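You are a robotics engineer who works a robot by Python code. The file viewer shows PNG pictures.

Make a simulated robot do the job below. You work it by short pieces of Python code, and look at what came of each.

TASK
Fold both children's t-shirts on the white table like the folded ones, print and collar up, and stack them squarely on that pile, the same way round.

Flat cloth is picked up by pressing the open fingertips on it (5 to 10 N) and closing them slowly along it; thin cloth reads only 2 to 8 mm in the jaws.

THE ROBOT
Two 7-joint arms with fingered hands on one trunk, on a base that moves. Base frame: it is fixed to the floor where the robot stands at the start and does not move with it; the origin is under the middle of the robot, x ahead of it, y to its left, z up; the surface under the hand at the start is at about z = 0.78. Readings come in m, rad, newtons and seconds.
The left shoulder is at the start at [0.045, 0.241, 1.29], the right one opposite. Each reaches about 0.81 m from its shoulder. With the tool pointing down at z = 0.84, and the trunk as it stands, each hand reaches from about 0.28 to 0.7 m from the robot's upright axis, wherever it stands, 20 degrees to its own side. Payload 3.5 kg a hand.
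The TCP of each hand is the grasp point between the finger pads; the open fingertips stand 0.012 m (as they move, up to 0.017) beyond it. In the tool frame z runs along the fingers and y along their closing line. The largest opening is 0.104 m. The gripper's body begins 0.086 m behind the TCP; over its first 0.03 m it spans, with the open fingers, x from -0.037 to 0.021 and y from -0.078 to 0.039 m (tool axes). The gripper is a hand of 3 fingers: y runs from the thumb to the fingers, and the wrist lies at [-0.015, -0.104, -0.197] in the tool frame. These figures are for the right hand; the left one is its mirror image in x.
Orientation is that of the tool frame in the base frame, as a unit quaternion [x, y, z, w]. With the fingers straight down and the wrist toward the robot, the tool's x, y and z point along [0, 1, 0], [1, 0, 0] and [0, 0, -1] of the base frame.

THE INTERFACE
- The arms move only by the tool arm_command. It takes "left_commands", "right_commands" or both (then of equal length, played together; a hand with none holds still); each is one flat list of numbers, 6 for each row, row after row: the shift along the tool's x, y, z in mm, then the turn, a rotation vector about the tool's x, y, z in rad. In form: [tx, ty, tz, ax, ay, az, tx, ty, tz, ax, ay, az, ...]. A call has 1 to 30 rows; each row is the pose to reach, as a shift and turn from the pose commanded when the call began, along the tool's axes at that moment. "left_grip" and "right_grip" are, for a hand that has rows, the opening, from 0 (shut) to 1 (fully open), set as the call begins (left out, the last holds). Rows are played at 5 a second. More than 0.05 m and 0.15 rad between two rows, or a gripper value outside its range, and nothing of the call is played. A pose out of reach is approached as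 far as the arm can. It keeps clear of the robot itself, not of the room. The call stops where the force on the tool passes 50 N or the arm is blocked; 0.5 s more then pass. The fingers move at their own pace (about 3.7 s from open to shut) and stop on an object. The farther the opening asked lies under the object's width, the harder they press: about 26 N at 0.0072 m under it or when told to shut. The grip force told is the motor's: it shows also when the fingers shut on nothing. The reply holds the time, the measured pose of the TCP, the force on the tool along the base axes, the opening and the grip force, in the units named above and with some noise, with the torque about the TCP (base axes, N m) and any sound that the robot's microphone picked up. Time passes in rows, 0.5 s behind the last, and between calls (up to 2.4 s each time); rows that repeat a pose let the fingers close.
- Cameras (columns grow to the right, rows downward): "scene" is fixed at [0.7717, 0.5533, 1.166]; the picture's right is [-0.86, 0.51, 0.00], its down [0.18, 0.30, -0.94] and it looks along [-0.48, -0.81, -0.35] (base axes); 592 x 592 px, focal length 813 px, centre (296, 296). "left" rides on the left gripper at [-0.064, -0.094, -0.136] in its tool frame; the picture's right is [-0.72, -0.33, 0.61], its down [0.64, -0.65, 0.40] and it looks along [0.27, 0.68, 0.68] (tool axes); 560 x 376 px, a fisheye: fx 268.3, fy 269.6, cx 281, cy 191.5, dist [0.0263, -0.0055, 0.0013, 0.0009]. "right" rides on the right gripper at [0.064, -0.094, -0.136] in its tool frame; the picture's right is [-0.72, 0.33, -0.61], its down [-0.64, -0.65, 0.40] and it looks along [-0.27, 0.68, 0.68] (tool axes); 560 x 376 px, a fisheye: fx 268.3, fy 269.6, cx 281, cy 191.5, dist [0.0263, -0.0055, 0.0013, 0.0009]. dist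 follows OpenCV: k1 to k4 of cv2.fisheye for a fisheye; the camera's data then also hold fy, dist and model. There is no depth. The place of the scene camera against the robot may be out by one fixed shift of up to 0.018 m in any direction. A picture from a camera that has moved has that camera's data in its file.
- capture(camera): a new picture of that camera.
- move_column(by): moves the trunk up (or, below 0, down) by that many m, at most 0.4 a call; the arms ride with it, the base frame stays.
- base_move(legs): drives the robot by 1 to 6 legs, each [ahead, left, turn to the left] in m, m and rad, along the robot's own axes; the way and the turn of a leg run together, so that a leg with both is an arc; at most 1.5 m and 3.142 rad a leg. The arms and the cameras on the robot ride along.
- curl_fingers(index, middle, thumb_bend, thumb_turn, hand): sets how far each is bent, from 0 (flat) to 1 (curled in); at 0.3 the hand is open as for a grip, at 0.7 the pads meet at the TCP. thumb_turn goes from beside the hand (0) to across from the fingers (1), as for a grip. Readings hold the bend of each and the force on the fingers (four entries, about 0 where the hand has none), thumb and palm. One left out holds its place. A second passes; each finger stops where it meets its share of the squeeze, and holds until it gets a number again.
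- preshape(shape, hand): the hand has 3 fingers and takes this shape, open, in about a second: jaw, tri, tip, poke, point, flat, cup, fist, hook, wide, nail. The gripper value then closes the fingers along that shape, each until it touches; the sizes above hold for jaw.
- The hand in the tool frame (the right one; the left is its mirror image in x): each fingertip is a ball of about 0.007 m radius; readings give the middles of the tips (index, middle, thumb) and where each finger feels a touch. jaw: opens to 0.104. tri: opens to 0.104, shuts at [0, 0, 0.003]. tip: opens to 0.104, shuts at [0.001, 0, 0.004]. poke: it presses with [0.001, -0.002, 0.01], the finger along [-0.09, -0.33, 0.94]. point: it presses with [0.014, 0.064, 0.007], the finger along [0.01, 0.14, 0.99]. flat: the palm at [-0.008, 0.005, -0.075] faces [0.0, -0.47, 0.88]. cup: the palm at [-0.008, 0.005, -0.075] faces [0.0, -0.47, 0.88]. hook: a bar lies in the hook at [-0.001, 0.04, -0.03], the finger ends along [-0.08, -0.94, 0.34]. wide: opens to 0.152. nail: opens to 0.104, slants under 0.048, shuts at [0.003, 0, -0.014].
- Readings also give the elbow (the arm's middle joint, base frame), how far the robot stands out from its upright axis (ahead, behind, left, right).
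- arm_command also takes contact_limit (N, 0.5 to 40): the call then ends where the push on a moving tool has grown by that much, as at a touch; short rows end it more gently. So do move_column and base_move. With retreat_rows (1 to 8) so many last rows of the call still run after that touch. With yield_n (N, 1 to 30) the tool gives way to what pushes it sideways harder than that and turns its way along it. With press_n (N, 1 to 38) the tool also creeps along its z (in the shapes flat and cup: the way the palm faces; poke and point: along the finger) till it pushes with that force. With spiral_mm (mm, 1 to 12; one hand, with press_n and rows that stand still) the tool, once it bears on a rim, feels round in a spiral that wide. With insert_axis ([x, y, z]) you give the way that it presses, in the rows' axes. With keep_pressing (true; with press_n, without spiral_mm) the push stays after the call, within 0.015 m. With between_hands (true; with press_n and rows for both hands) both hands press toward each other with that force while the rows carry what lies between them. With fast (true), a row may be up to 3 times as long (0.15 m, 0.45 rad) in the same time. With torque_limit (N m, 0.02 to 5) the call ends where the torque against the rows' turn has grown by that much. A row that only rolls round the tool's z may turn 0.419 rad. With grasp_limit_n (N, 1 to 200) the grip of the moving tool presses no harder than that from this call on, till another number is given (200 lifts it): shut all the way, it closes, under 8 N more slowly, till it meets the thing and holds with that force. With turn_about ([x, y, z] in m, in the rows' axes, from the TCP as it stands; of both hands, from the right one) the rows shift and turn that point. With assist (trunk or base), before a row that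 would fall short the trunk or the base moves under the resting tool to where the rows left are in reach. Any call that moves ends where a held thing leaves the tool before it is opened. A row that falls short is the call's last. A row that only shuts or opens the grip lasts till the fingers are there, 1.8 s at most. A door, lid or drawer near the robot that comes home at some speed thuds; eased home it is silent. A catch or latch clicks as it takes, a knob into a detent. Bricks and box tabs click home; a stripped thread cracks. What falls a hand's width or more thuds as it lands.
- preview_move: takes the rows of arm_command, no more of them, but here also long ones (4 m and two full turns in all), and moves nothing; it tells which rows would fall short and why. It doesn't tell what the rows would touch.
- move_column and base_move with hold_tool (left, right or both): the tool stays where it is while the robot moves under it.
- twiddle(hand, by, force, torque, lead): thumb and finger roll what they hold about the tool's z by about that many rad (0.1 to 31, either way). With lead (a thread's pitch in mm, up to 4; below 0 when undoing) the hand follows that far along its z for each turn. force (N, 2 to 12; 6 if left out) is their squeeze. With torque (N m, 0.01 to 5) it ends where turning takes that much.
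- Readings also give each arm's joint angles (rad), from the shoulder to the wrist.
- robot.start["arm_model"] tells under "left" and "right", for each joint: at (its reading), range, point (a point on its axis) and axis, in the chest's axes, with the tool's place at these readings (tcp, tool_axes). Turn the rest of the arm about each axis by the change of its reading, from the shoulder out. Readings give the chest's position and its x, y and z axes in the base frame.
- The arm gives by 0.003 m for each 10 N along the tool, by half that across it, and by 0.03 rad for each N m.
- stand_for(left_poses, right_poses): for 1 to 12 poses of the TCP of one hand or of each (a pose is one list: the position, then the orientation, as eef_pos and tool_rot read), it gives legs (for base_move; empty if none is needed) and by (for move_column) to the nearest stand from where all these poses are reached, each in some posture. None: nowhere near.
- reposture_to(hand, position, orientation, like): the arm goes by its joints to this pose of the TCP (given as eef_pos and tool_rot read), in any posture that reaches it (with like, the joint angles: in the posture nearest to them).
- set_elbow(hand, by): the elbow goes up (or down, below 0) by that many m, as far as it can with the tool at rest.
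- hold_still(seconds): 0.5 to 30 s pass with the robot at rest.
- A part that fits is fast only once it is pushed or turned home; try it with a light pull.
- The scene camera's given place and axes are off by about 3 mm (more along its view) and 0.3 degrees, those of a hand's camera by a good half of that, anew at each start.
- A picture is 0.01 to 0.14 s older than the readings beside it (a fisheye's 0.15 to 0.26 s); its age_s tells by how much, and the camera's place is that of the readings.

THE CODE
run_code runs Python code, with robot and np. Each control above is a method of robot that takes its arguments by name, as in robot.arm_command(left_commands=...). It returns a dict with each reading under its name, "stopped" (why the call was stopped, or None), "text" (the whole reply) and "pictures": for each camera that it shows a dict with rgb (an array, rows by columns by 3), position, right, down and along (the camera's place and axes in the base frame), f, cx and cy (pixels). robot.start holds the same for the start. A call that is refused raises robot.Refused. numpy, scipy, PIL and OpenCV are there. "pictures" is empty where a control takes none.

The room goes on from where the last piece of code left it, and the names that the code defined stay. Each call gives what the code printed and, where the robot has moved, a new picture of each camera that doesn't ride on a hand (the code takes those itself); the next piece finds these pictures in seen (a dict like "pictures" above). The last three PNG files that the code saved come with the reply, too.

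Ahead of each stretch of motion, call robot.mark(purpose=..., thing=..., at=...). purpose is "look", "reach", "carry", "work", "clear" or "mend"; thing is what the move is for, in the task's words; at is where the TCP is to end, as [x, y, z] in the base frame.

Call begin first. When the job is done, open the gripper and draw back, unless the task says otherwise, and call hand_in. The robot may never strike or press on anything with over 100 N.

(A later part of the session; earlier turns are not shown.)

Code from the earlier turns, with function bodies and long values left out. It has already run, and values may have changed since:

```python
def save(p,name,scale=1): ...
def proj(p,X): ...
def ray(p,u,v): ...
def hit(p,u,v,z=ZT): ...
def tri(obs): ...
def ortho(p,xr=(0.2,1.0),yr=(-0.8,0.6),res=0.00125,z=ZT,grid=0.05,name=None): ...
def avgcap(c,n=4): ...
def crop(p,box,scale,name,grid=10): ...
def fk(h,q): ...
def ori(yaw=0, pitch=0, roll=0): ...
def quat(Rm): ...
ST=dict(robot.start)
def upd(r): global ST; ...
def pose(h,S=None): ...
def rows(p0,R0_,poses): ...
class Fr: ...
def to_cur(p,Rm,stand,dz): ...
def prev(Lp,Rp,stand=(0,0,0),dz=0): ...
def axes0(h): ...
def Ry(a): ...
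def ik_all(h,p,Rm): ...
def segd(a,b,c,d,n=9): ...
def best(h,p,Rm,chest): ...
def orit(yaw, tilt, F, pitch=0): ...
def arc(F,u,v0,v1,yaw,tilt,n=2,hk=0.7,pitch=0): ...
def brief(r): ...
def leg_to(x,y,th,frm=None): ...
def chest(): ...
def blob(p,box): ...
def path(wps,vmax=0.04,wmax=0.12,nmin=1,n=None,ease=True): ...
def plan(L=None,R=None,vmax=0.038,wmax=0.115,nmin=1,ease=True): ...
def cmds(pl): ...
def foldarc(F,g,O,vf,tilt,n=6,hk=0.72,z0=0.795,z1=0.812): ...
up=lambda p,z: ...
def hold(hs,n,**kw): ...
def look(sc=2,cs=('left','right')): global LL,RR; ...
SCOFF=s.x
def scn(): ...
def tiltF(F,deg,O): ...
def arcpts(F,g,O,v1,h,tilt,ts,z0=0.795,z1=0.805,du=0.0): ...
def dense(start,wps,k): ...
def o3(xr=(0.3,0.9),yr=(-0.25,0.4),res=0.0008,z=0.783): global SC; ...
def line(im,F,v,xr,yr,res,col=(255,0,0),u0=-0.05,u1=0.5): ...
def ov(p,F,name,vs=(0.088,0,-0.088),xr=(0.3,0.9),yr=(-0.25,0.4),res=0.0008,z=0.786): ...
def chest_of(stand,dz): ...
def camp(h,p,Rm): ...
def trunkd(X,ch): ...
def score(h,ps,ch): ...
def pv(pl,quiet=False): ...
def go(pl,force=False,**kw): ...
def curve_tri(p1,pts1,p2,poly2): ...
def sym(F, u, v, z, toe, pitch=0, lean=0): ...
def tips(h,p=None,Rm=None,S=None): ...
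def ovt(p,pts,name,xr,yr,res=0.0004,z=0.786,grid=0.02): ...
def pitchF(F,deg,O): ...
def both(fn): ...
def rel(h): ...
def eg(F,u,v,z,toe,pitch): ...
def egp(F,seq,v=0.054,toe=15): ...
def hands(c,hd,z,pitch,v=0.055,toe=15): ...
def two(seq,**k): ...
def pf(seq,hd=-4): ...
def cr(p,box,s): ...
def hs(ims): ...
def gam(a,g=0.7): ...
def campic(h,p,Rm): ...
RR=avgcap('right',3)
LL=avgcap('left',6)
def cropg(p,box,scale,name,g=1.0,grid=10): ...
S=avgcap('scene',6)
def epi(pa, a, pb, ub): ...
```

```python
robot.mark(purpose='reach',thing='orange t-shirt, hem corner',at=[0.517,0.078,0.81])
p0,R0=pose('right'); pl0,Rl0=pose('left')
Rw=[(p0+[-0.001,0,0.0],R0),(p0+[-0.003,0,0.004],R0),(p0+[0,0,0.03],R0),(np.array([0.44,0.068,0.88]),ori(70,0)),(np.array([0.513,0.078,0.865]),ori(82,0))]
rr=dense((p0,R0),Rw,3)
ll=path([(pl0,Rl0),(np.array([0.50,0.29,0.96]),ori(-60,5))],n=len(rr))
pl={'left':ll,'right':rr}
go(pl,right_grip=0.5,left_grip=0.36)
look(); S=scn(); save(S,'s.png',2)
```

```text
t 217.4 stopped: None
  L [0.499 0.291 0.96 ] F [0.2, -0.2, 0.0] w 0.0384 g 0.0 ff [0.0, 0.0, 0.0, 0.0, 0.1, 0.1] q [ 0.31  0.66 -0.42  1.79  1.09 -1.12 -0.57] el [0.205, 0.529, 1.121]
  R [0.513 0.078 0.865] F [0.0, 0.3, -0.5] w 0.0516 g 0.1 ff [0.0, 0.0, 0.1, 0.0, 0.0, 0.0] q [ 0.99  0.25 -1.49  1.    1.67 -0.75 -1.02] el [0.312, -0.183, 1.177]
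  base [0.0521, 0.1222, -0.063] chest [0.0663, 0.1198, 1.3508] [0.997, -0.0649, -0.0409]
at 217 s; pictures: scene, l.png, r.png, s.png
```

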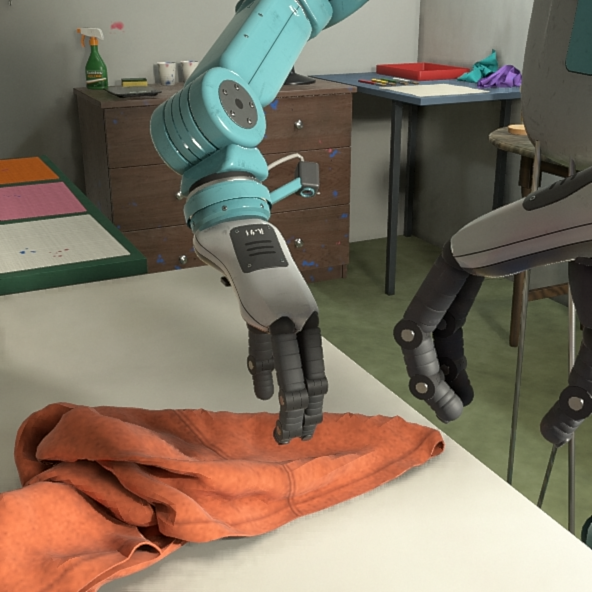

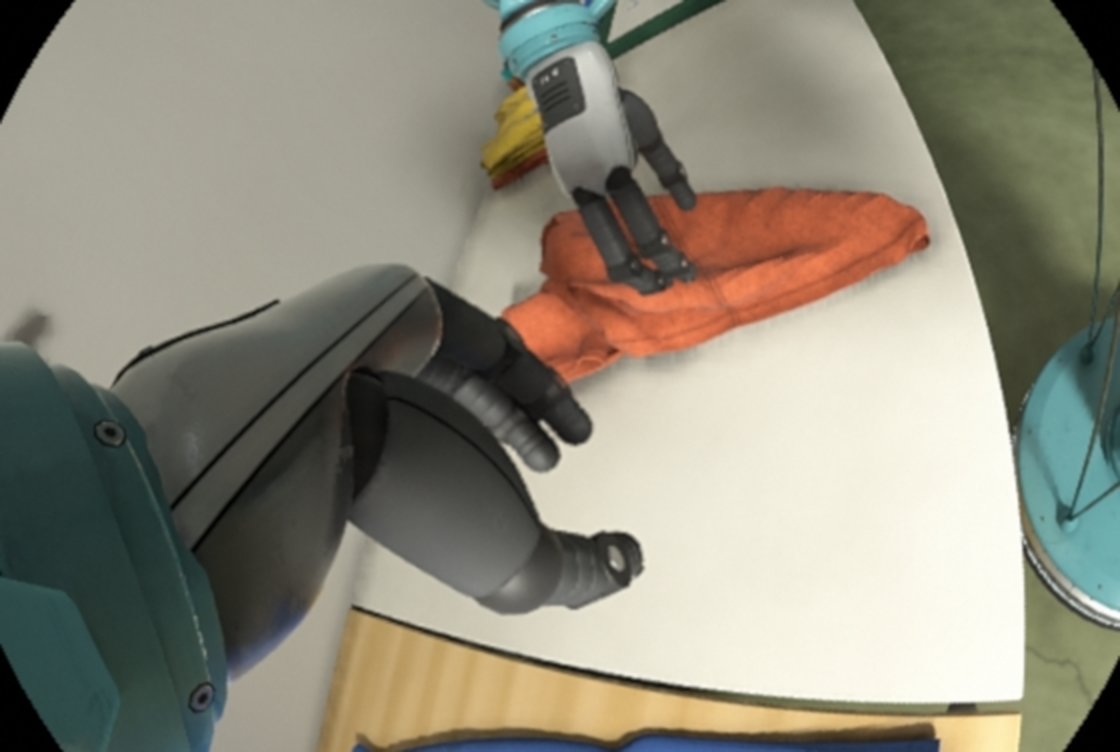

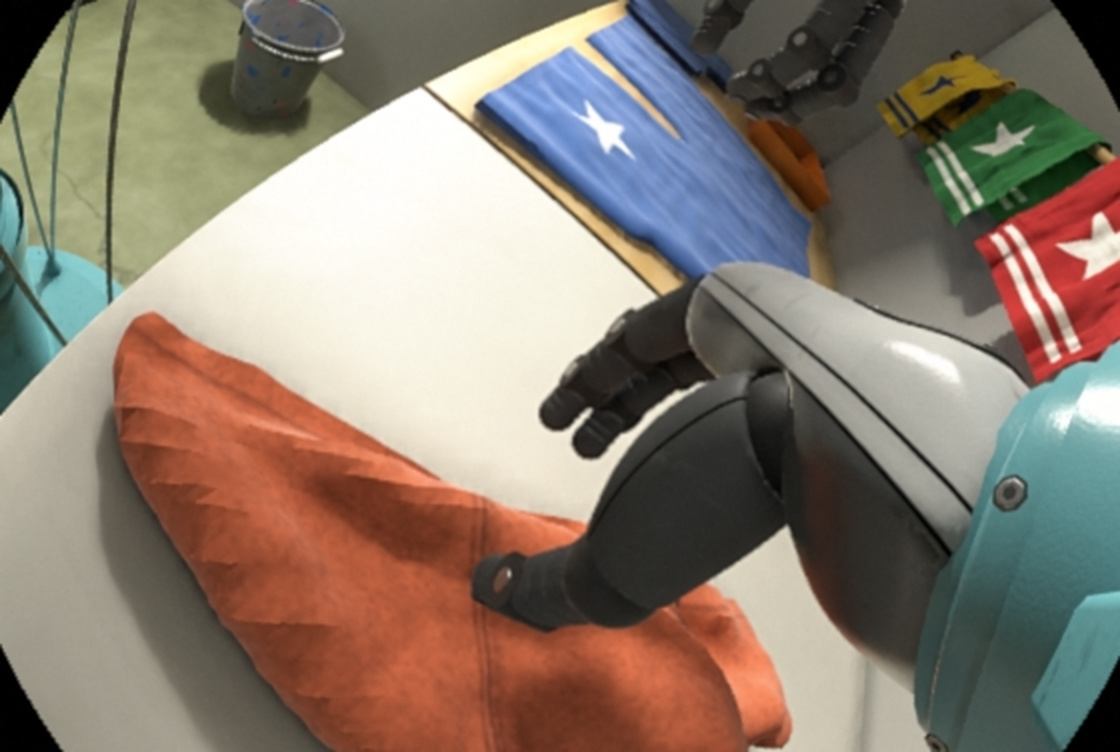

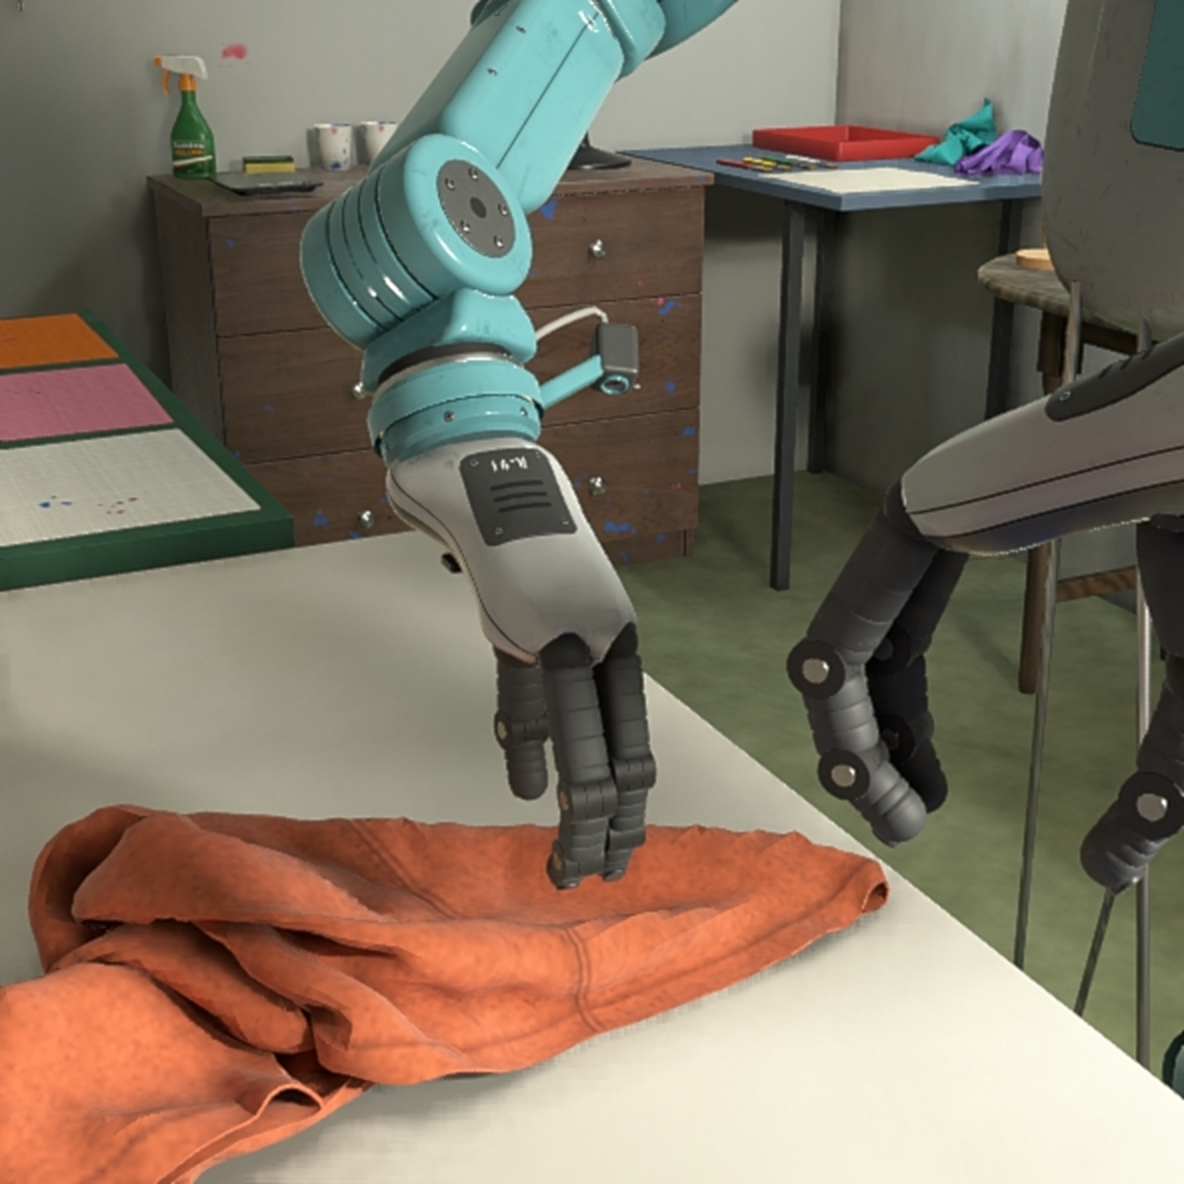

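```python
cropg(S,(220,400,380,550),6,'a.png',g=0.8,grid=10)
cropg(LL,(320,110,420,190),10,'b.png',g=0.8,grid=10)
cropg(RR,(190,220,310,376),6,'c.png',g=0.8,grid=10)
```

```text
at 217 s; pictures: a.png, b.png, c.png
```

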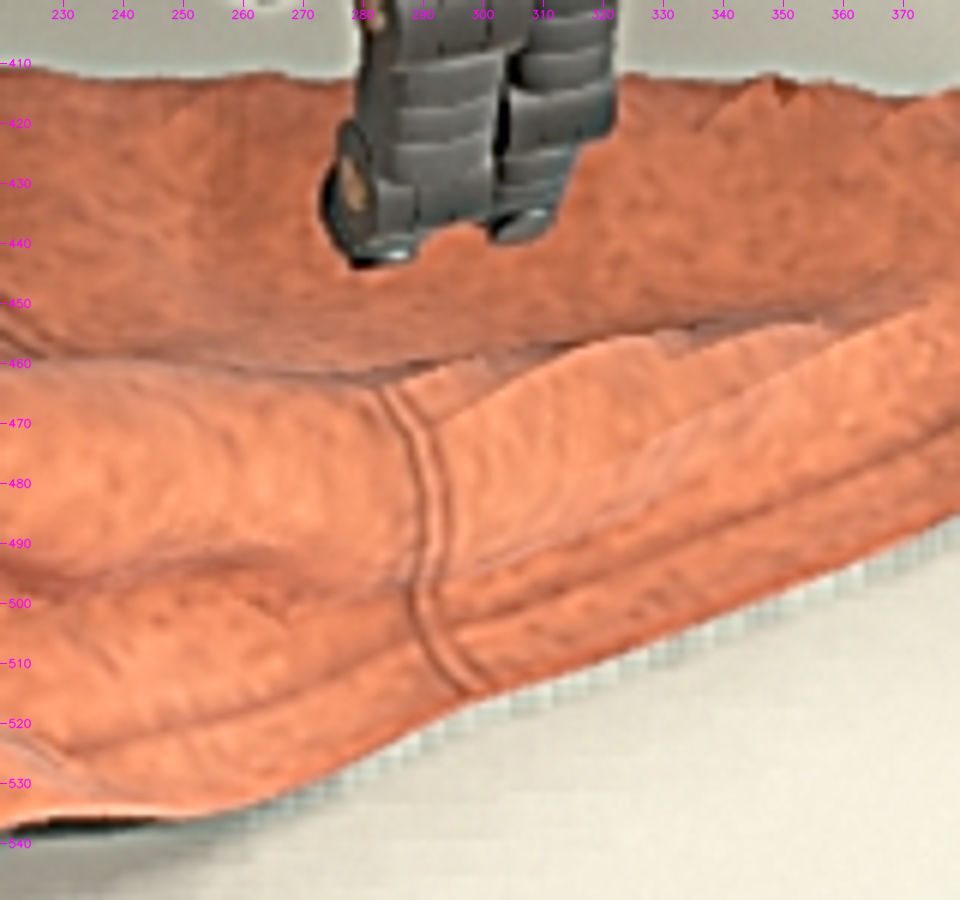

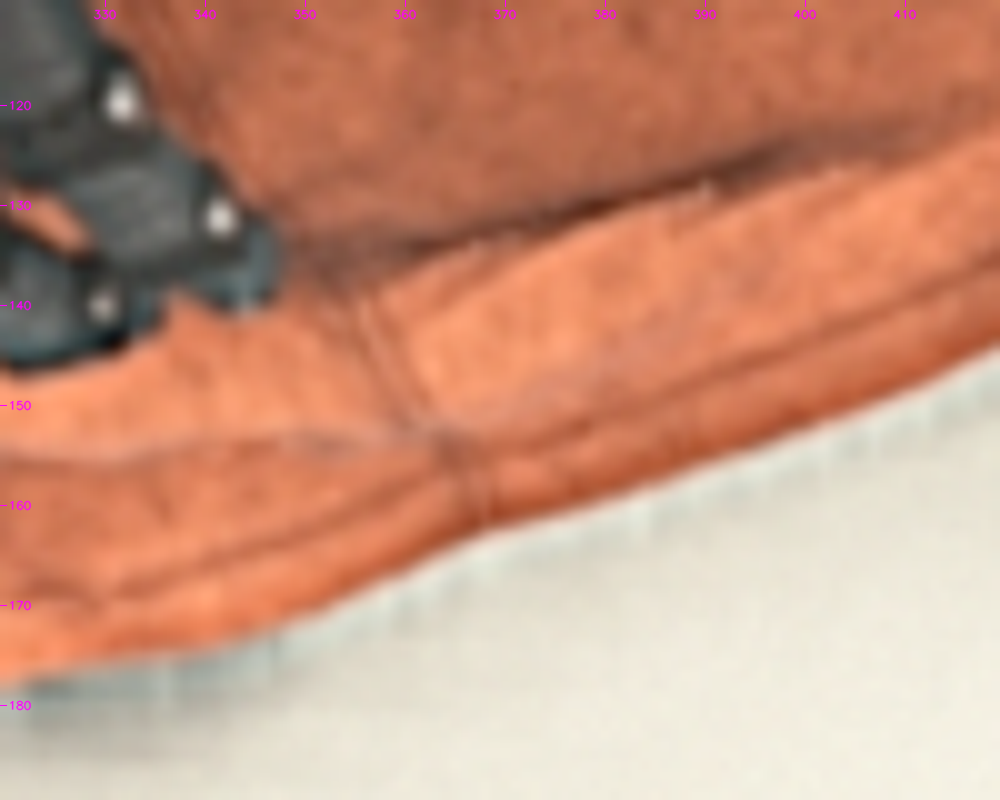

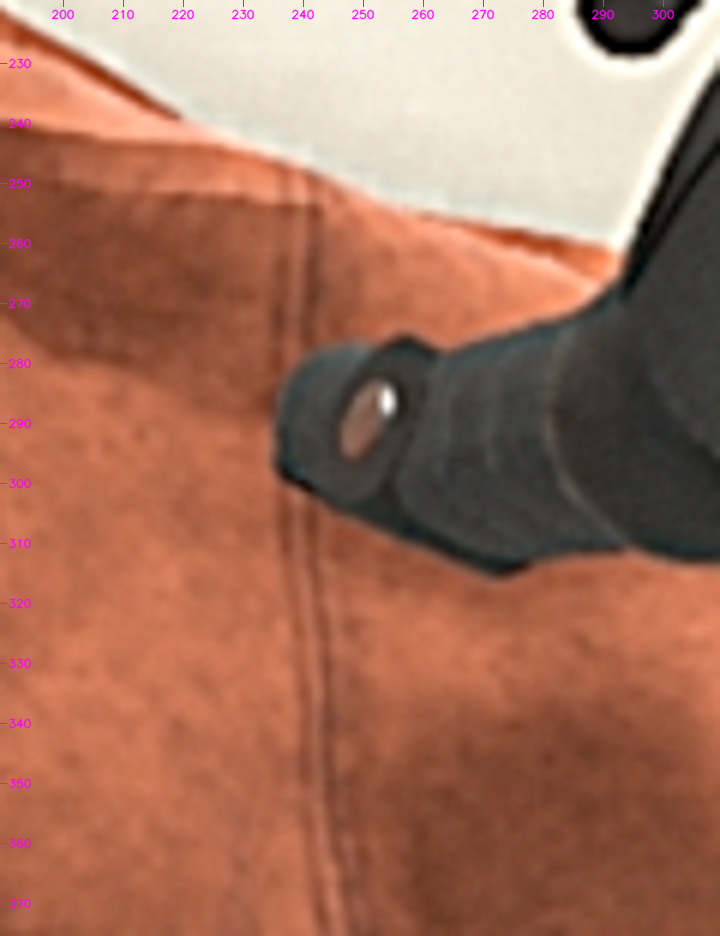

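```python
for X,e in curve_tri(S,[(298,515),(292,506),(290,499),(292,485),(290,472),(284,464)],LL,[(368,163),(366,156),(361,151),(357,144),(354,138),(350,133)]): print(X.round(4),round(e,4))
for X,e in curve_tri(S,[(284,464),(225,459),(200,437),(180,412)],RR,[(238,246),(239,260),(238,300),(242,340),(246,375)]): print(X.round(4),round(e,4))
print(tips('right'))
```

```text
[0.515 0.1   0.778] 0.0001
[0.515 0.092 0.782] 0.0
[0.516 0.09  0.787] 0.0
[0.515 0.092 0.801] 0.0001
[0.515 0.089 0.811] 0.0
[0.517 0.082 0.816] 0.0
[0.516 0.081 0.815] 0.0
[0.543 0.031 0.801] 0.0002
[0.552 0.002 0.809] 0.0001
[ 0.555 -0.009  0.824] 0.0099
[[0.512 0.112 0.861]
 [0.528 0.109 0.861]
 [0.509 0.045 0.862]]
at 217 s; pictures: none, as the robot has not moved
```

```python
O=ori(82,0)
pl=plan(R=[(np.array([0.511,0.076,0.825]),O),(np.array([0.511,0.076,0.803]),O)],vmax=0.015)
go(pl,right_grip=0.40)
hold(['right'],6,right_grip=0)
robot.mark(purpose='work',thing='orange t-shirt, peel the top hem corner off',at=[0.49,0.0,0.90])
pl=plan(R=[(np.array([0.509,0.07,0.84]),O),(np.array([0.50,0.04,0.88]),O),(np.array([0.485,-0.005,0.905]),O)],vmax=0.022)
go(pl)
look(); S=scn(); save(S,'s.png',2)
```

```text
t 218.9 stopped: None
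  L [0.499 0.291 0.96 ] F [0.2, -0.1, 0.0] w 0.0384 g 0.0 ff [0.0, 0.0, 0.1, 0.1, 0.0, 0.0] q [ 0.31  0.66 -0.42  1.8   1.09 -1.12 -0.56] el [0.204, 0.529, 1.121]
  R [0.511 0.076 0.803] F [0.2, 0.7, 0.1] w 0.0395 g 0.1 ff [0.0, 0.0, 0.0, 0.0, 0.1, 0.0] q [ 0.88  0.07 -1.38  0.61  1.76 -0.76 -1.36] el [0.299, -0.13, 1.151]
  base [0.0522, 0.1222, -0.063] chest [0.0664, 0.1201, 1.3507] [0.997, -0.0649, -0.041]
t 222.0 stopped: None
  L [0.499 0.291 0.96 ] F [0.2, 0.0, -0.2] w 0.0384 g 0.0 ff [0.0, 0.0, 0.0, 0.1, 0.1, 0.0] q [ 0.31  0.66 -0.42  1.79  1.09 -1.12 -0.56] el [0.204, 0.529, 1.121]
  R [0.511 0.076 0.803] F [0.3, 0.3, 0.3] w 0.0 g 26.0 ff [0.0, 0.1, 0.0, 0.0, 0.0, 0.0] q [ 0.88  0.08 -1.38  0.61  1.75 -0.76 -1.36] el [0.299, -0.131, 1.151]
  base [0.0522, 0.1222, -0.063] chest [0.0664, 0.1201, 1.3507] [0.997, -0.0649, -0.041]
t 224.0 stopped: None
  L [0.499 0.291 0.96 ] F [0.5, -0.1, 0.4] w 0.0384 g 0.1 ff [0.1, 0.1, 0.0, 0.0, 0.0, 0.0] q [ 0.31  0.66 -0.42  1.79  1.09 -1.12 -0.56] el [0.204, 0.529, 1.121]
  R [ 0.484 -0.005  0.905] F [0.6, 0.7, -0.3] w 0.0 g 26.3 ff [0.1, 0.0, 0.0, 0.1, 0.1, 0.0] q [ 1.02  0.58 -1.48  1.39  1.65 -0.78 -0.93] el [0.284, -0.278, 1.202]
  base [0.0522, 0.1222, -0.063] chest [0.0664, 0.1199, 1.3507] [0.9971, -0.0649, -0.041]
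at 225 s; pictures: scene, l.png, r.png, s.png
```

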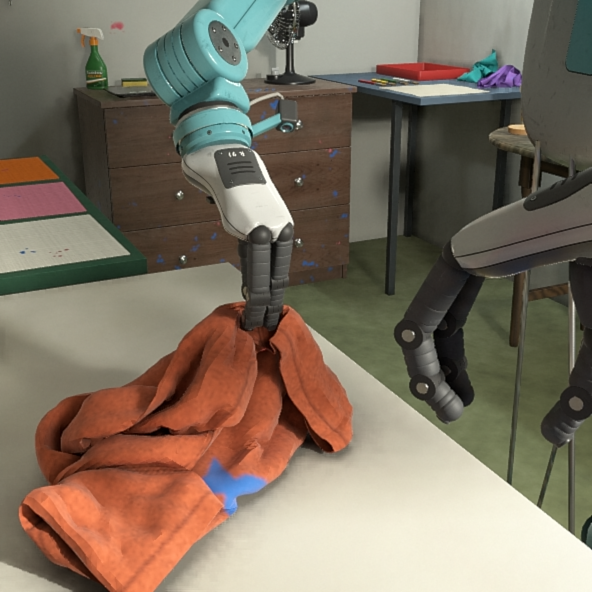

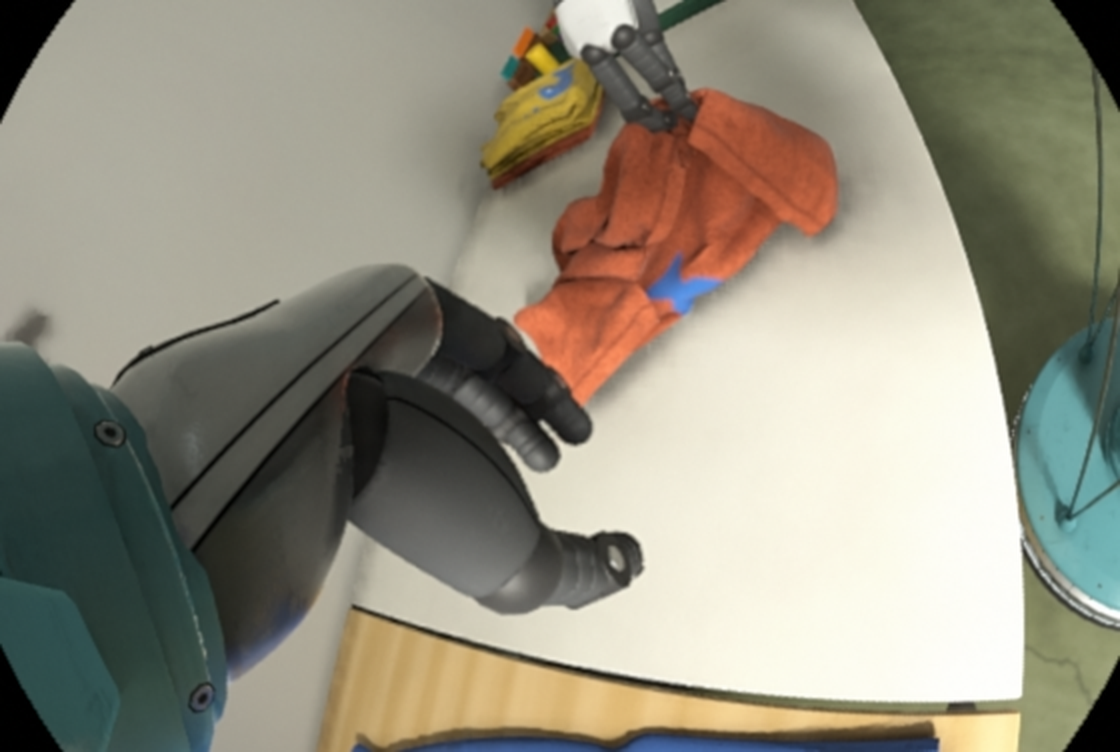

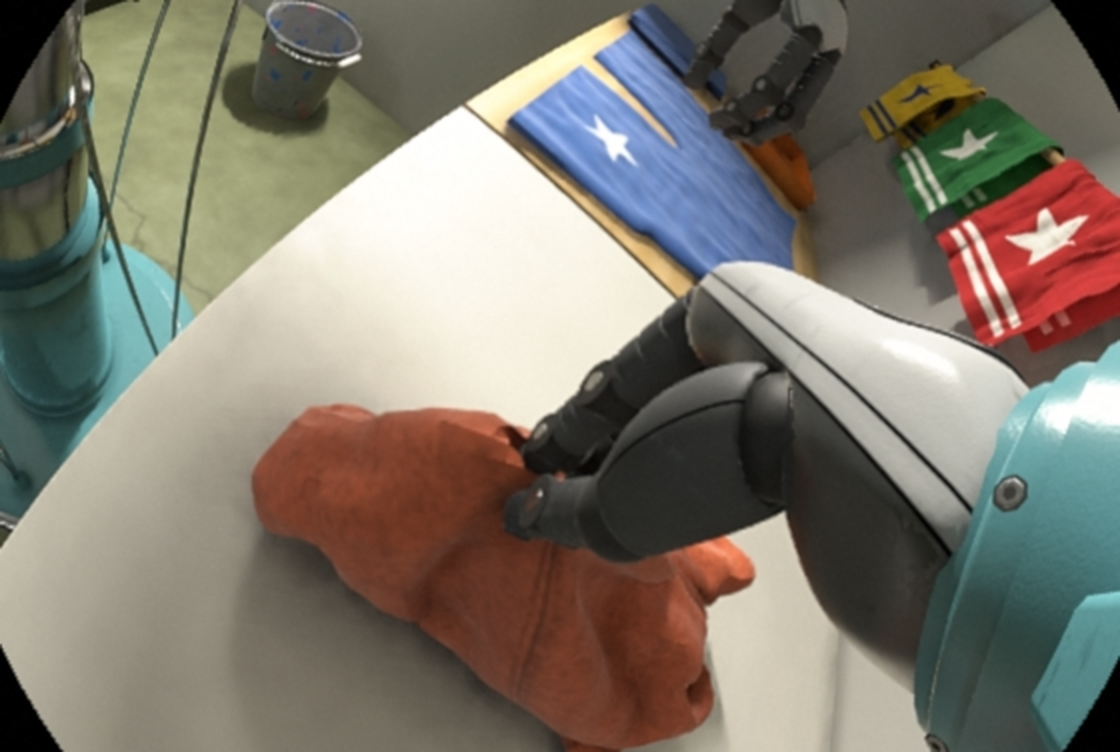

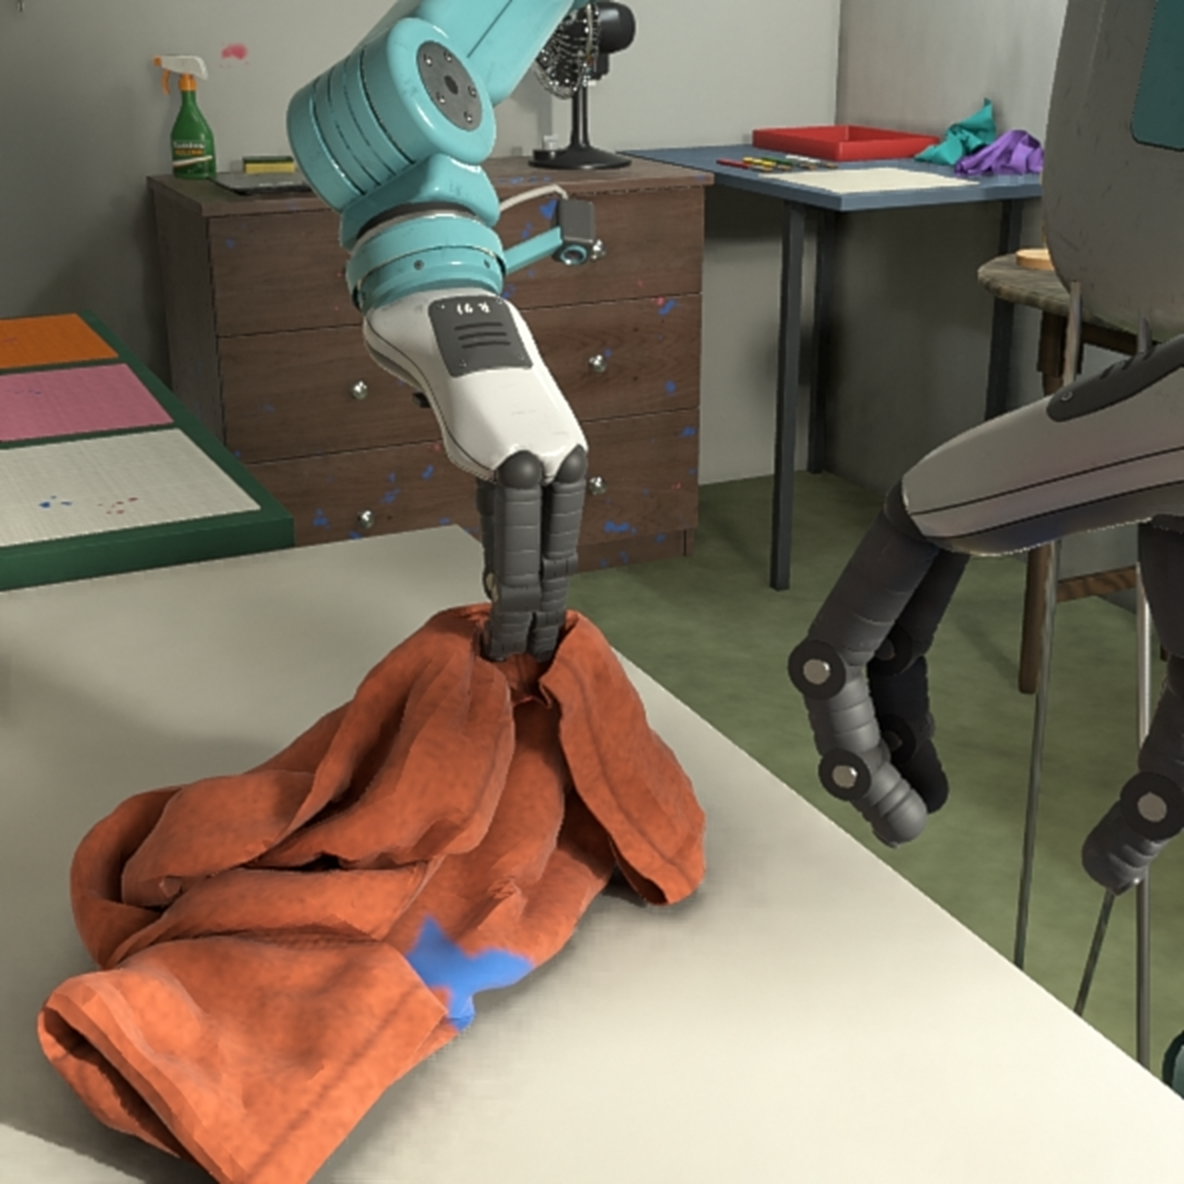

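```python
S=avgcap('scene',6); S['position']=S['position']+SCOFF
cropg(S,(140,280,370,530),5,'a.png',g=0.6,grid=10)
cropg(LL,(250,30,430,210),6,'b.png',g=0.6,grid=10)
cropg(S,(0,380,260,592),5,'c.png',g=0.7,grid=20)
```

```text
at 225 s; pictures: a.png, b.png, c.png
```

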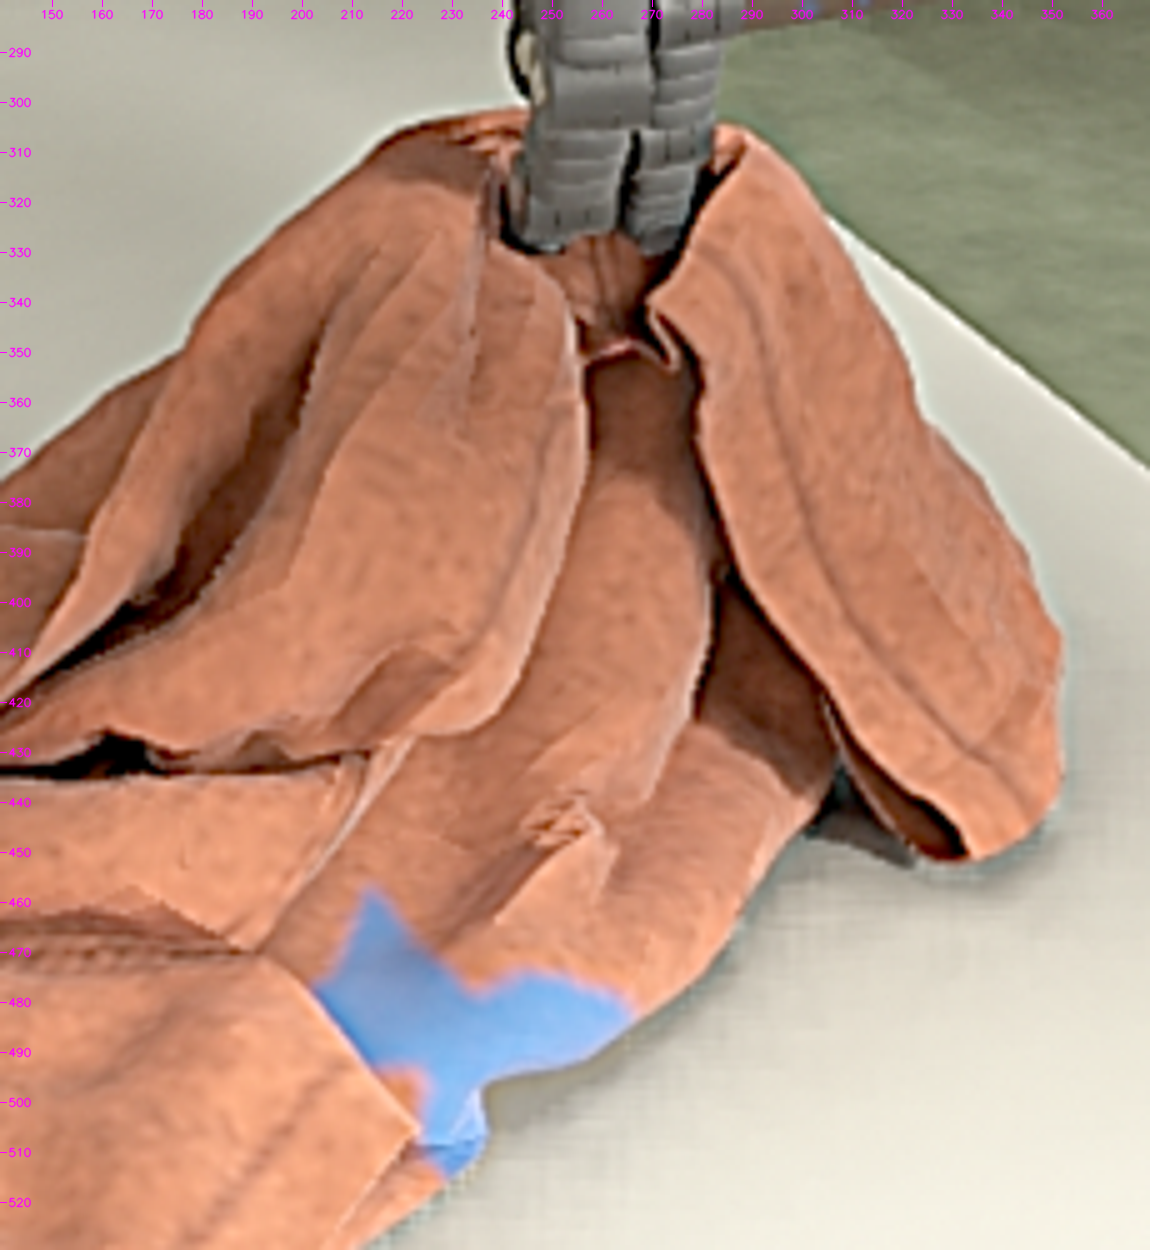

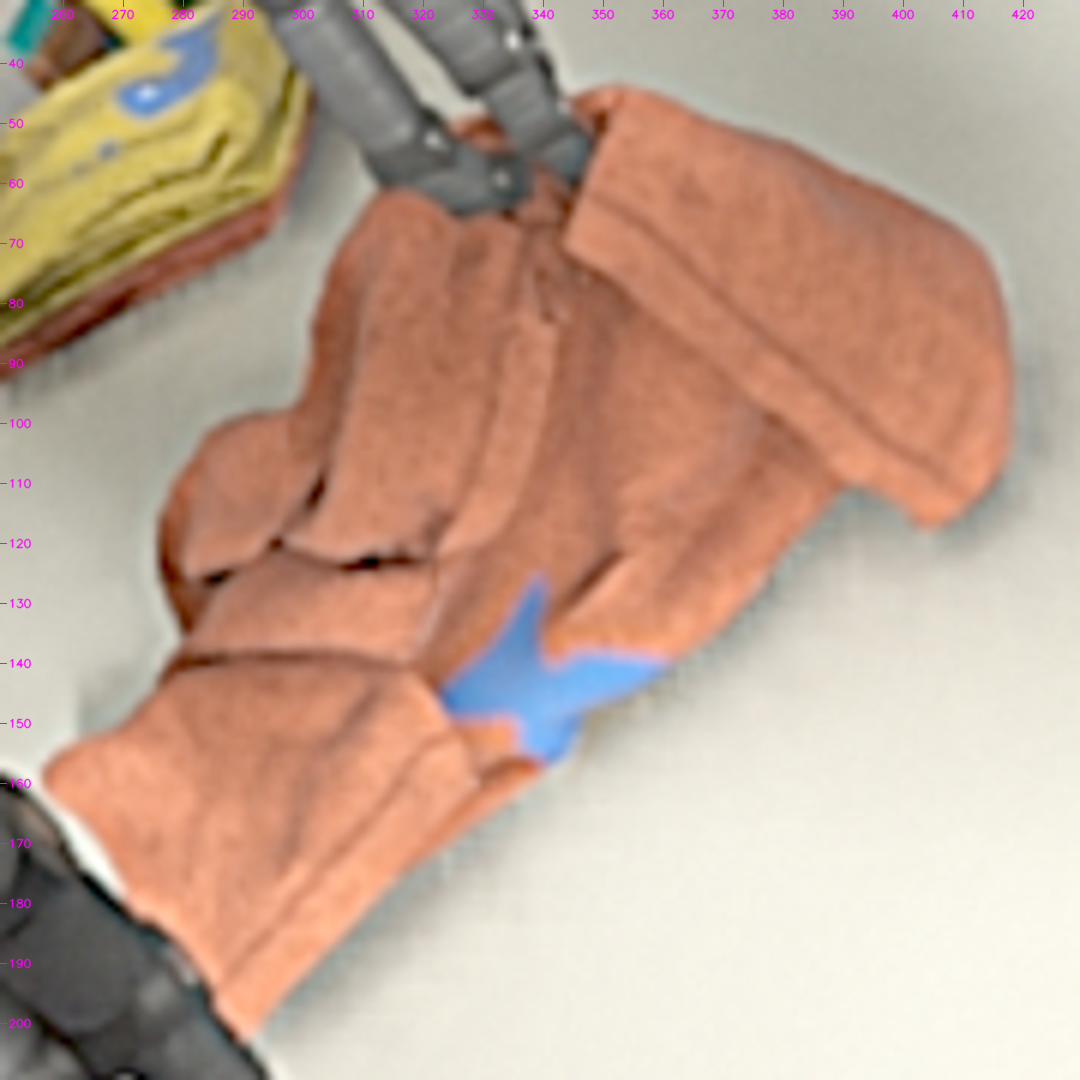

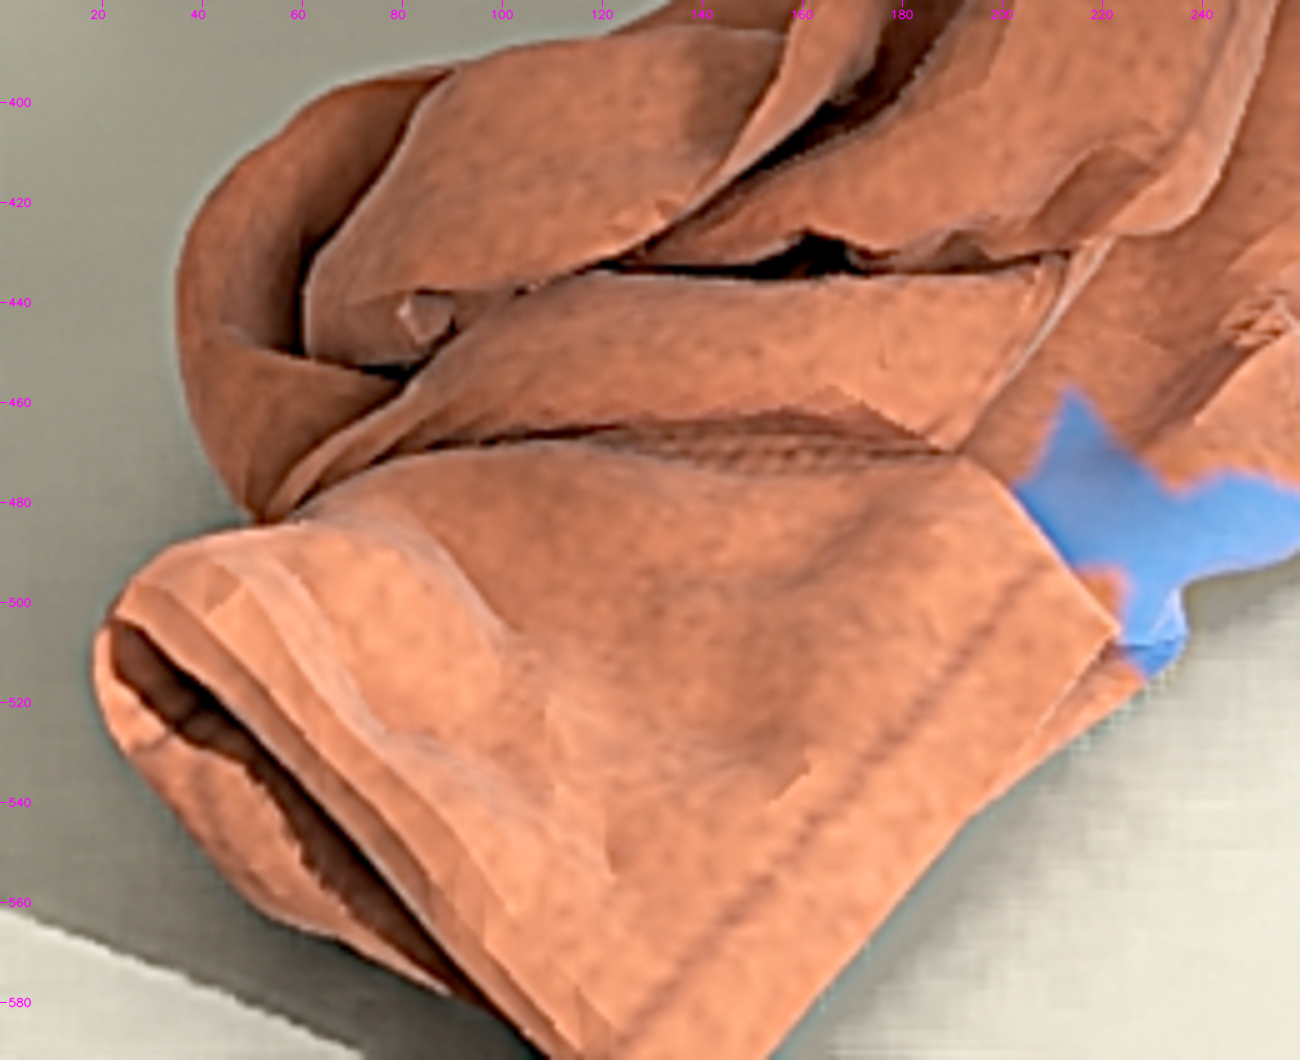

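```python
look(cs=()); S=avgcap('scene',4); S['position']=S['position']+SCOFF
print(pose('left')[0],pose('right')[0],ST['right_finger_force'])
for nm,a,b in [('cuff low corner',(223,506),(329,160.5)),('sleeve bend',(192,470),(319,142)),('fold end',(22,505),(257,158)),('tail tip',(214,457),(339,126)),('tail tip2',(266,483),(361,139))]:
    print(nm,tri([(S,)+a,(LL,)+b]))
print('cuff top',hit(LL,291,203,0.785),hit(LL,291,203,0.795))
ortho(LL,xr=(0.35,0.8),yr=(-0.15,0.25),res=0.0005,z=0.79,name='a.png')
ortho(S,xr=(0.35,0.8),yr=(-0.15,0.25),res=0.0005,z=0.79,name='b.png')
```

```text
[0.499 0.291 0.96 ] [ 0.484 -0.005  0.905] 26.3
cuff low corner (array([0.573, 0.088, 0.799]), [np.float64(0.00044163002232776717), np.float64(0.00044163002232769995)])
sleeve bend (array([0.583, 0.056, 0.816]), [np.float64(0.0011631898420292992), np.float64(0.0011631898420291827)])
fold end (array([0.71 , 0.051, 0.83 ]), [np.float64(0.002391437766122967), np.float64(0.00239143776612288)])
tail tip (array([0.551, 0.026, 0.803]), [np.float64(0.00020430636870771824), np.float64(0.00020430636870766335)])
tail tip2 (array([0.52 , 0.057, 0.786]), [np.float64(0.0010047323962732331), np.float64(0.0010047323962732741)])
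cuff top [0.655 0.137 0.785] [0.646 0.144 0.795]
at 225 s; pictures: a.png, b.png
```

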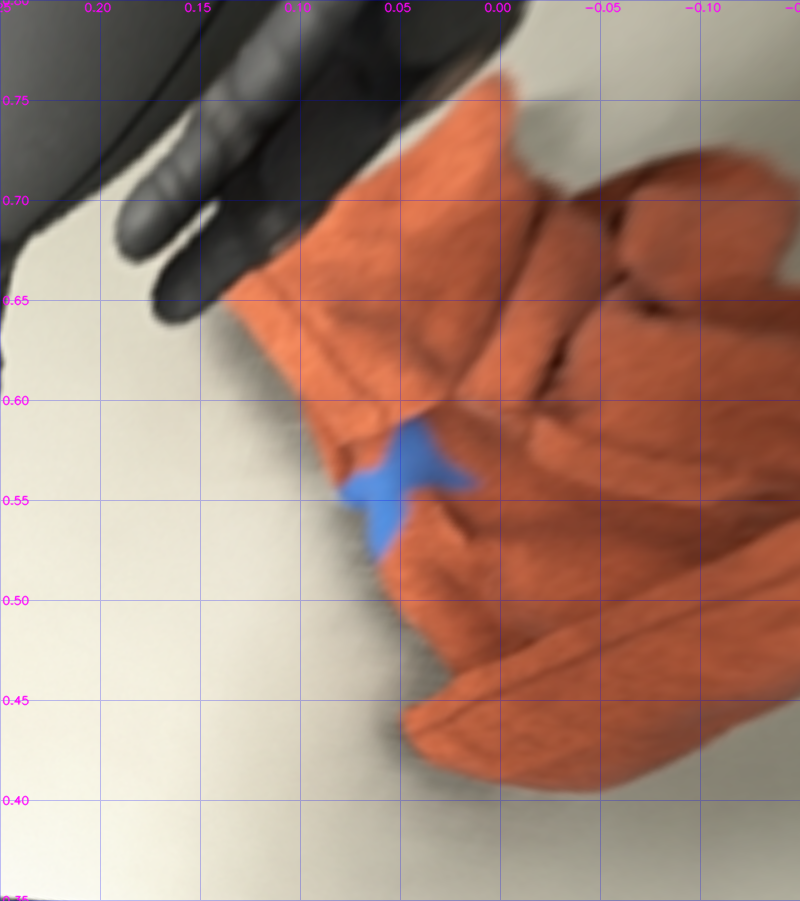

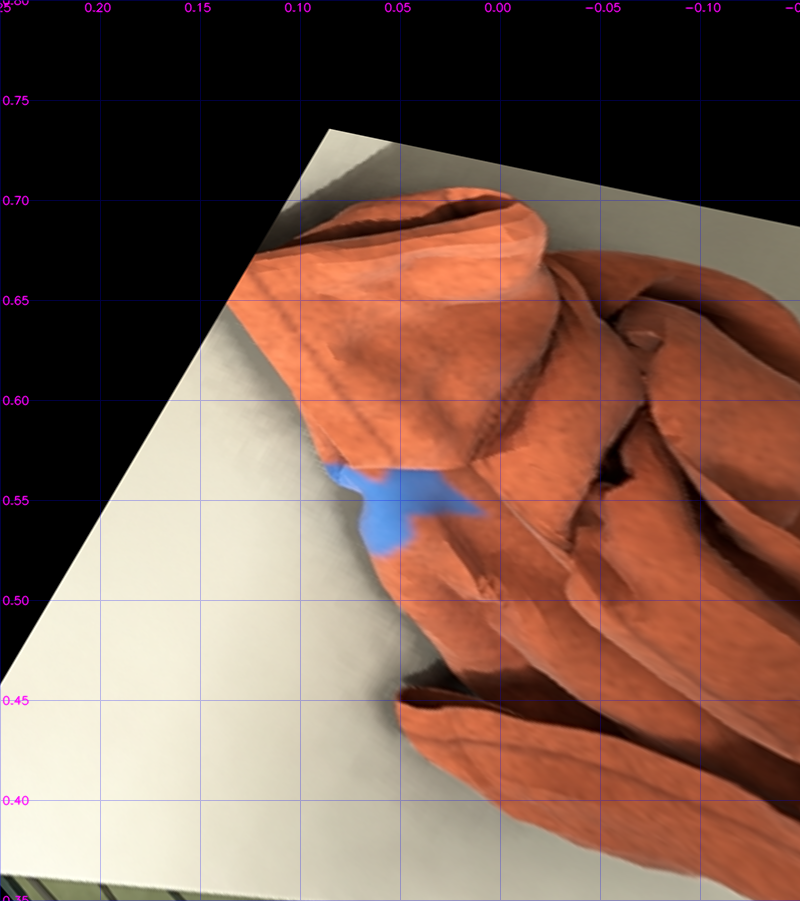

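```python
cropg(LL,(245,120,345,215),10,'a.png',g=0.7,grid=10)
cropg(S,(0,450,160,592),7,'b.png',g=0.7,grid=10)
for X,e in curve_tri(S,[(22,503),(35,512),(50,527),(70,550),(90,574),(105,590)],LL,[(257,157),(262,165),(272,180),(283,190),(291,203)]): print('top edge',X.round(4),round(e,4))
for X,e in curve_tri(S,[(30,492),(50,485),(75,473),(110,470),(150,473),(190,470)],LL,[(257,157),(268,151),(277,143),(290,141),(305,141),(319,142)]): print('ridge',X.round(4),round(e,4))
print('shoulder seam',hit(S,28,530,0.785),hit(S,50,560,0.783),hit(S,90,578,0.783))
for dz in (-0.06,0.0,0.08,0.16):
    ch=chest_of((0.052,0.122,-3.6),dz)
    print(dz,[ (y,p,round(score('left',[(np.array([0.695,0.04,0.81]),ori(y,p))],ch),2)) for y in (-90,-70,-50,-20) for p in (0,15)], round(score('right',[pose('right')],ch),2))
```

```text
top edge [0.709 0.051 0.829] 0.0001
top edge [0.703 0.061 0.826] 0.0001
top edge [0.696 0.073 0.819] 0.0001
top edge [0.688 0.09  0.807] 0.0
top edge [0.679 0.101 0.791] 0.0002
top edge [0.673 0.111 0.783] 0.0002
ridge [0.703 0.051 0.836] 0.0
ridge [0.689 0.052 0.837] 0.0
ridge [0.668 0.04  0.833] 0.0
ridge [0.641 0.035 0.824] 0.0
ridge [0.612 0.042 0.816] 0.0001
ridge [0.586 0.058 0.819] 0.0001
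shoulder seam [0.703 0.021 0.785] [0.697 0.061 0.783] [0.678 0.095 0.783]
-0.06 [(-90, 0, np.float64(-0.77)), (-90, 15, np.float64(-0.79)), (-70, 0, np.float64(-0.62)), (-70, 15, np.float64(-0.58)), (-50, 0, np.float64(-0.51)), (-50, 15, np.float64(-0.42)), (-20, 0, np.float64(-0.43)), (-20, 15, np.float64(-0.33))] 0.95
0.0 [(-90, 0, np.float64(-0.56)), (-90, 15, np.float64(-0.57)), (-70, 0, np.float64(-0.41)), (-70, 15, np.float64(-0.35)), (-50, 0, np.float64(-0.29)), (-50, 15, np.float64(-0.18)), (-20, 0, np.float64(-0.22)), (-20, 15, np.float64(-0.1))] 0.91
0.08 [(-90, 0, np.float64(-0.31)), (-90, 15, np.float64(-0.3)), (-70, 0, np.float64(-0.15)), (-70, 15, np.float64(-0.07)), (-50, 0, np.float64(-0.03)), (-50, 15, np.float64(0.2)), (-20, 0, np.float64(0.08)), (-20, 15, np.float64(0.38))] 0.66
0.16 [(-90, 0, np.float64(-0.1)), (-90, 15, np.float64(-0.07)), (-70, 0, np.float64(0.12)), (-70, 15, np.float64(0.34)), (-50, 0, np.float64(0.37)), (-50, 15, np.float64(0.65)), (-20, 0, np.float64(0.44)), (-20, 15, np.float64(0.56))] 0.5
at 225 s; pictures: a.png, b.png
```

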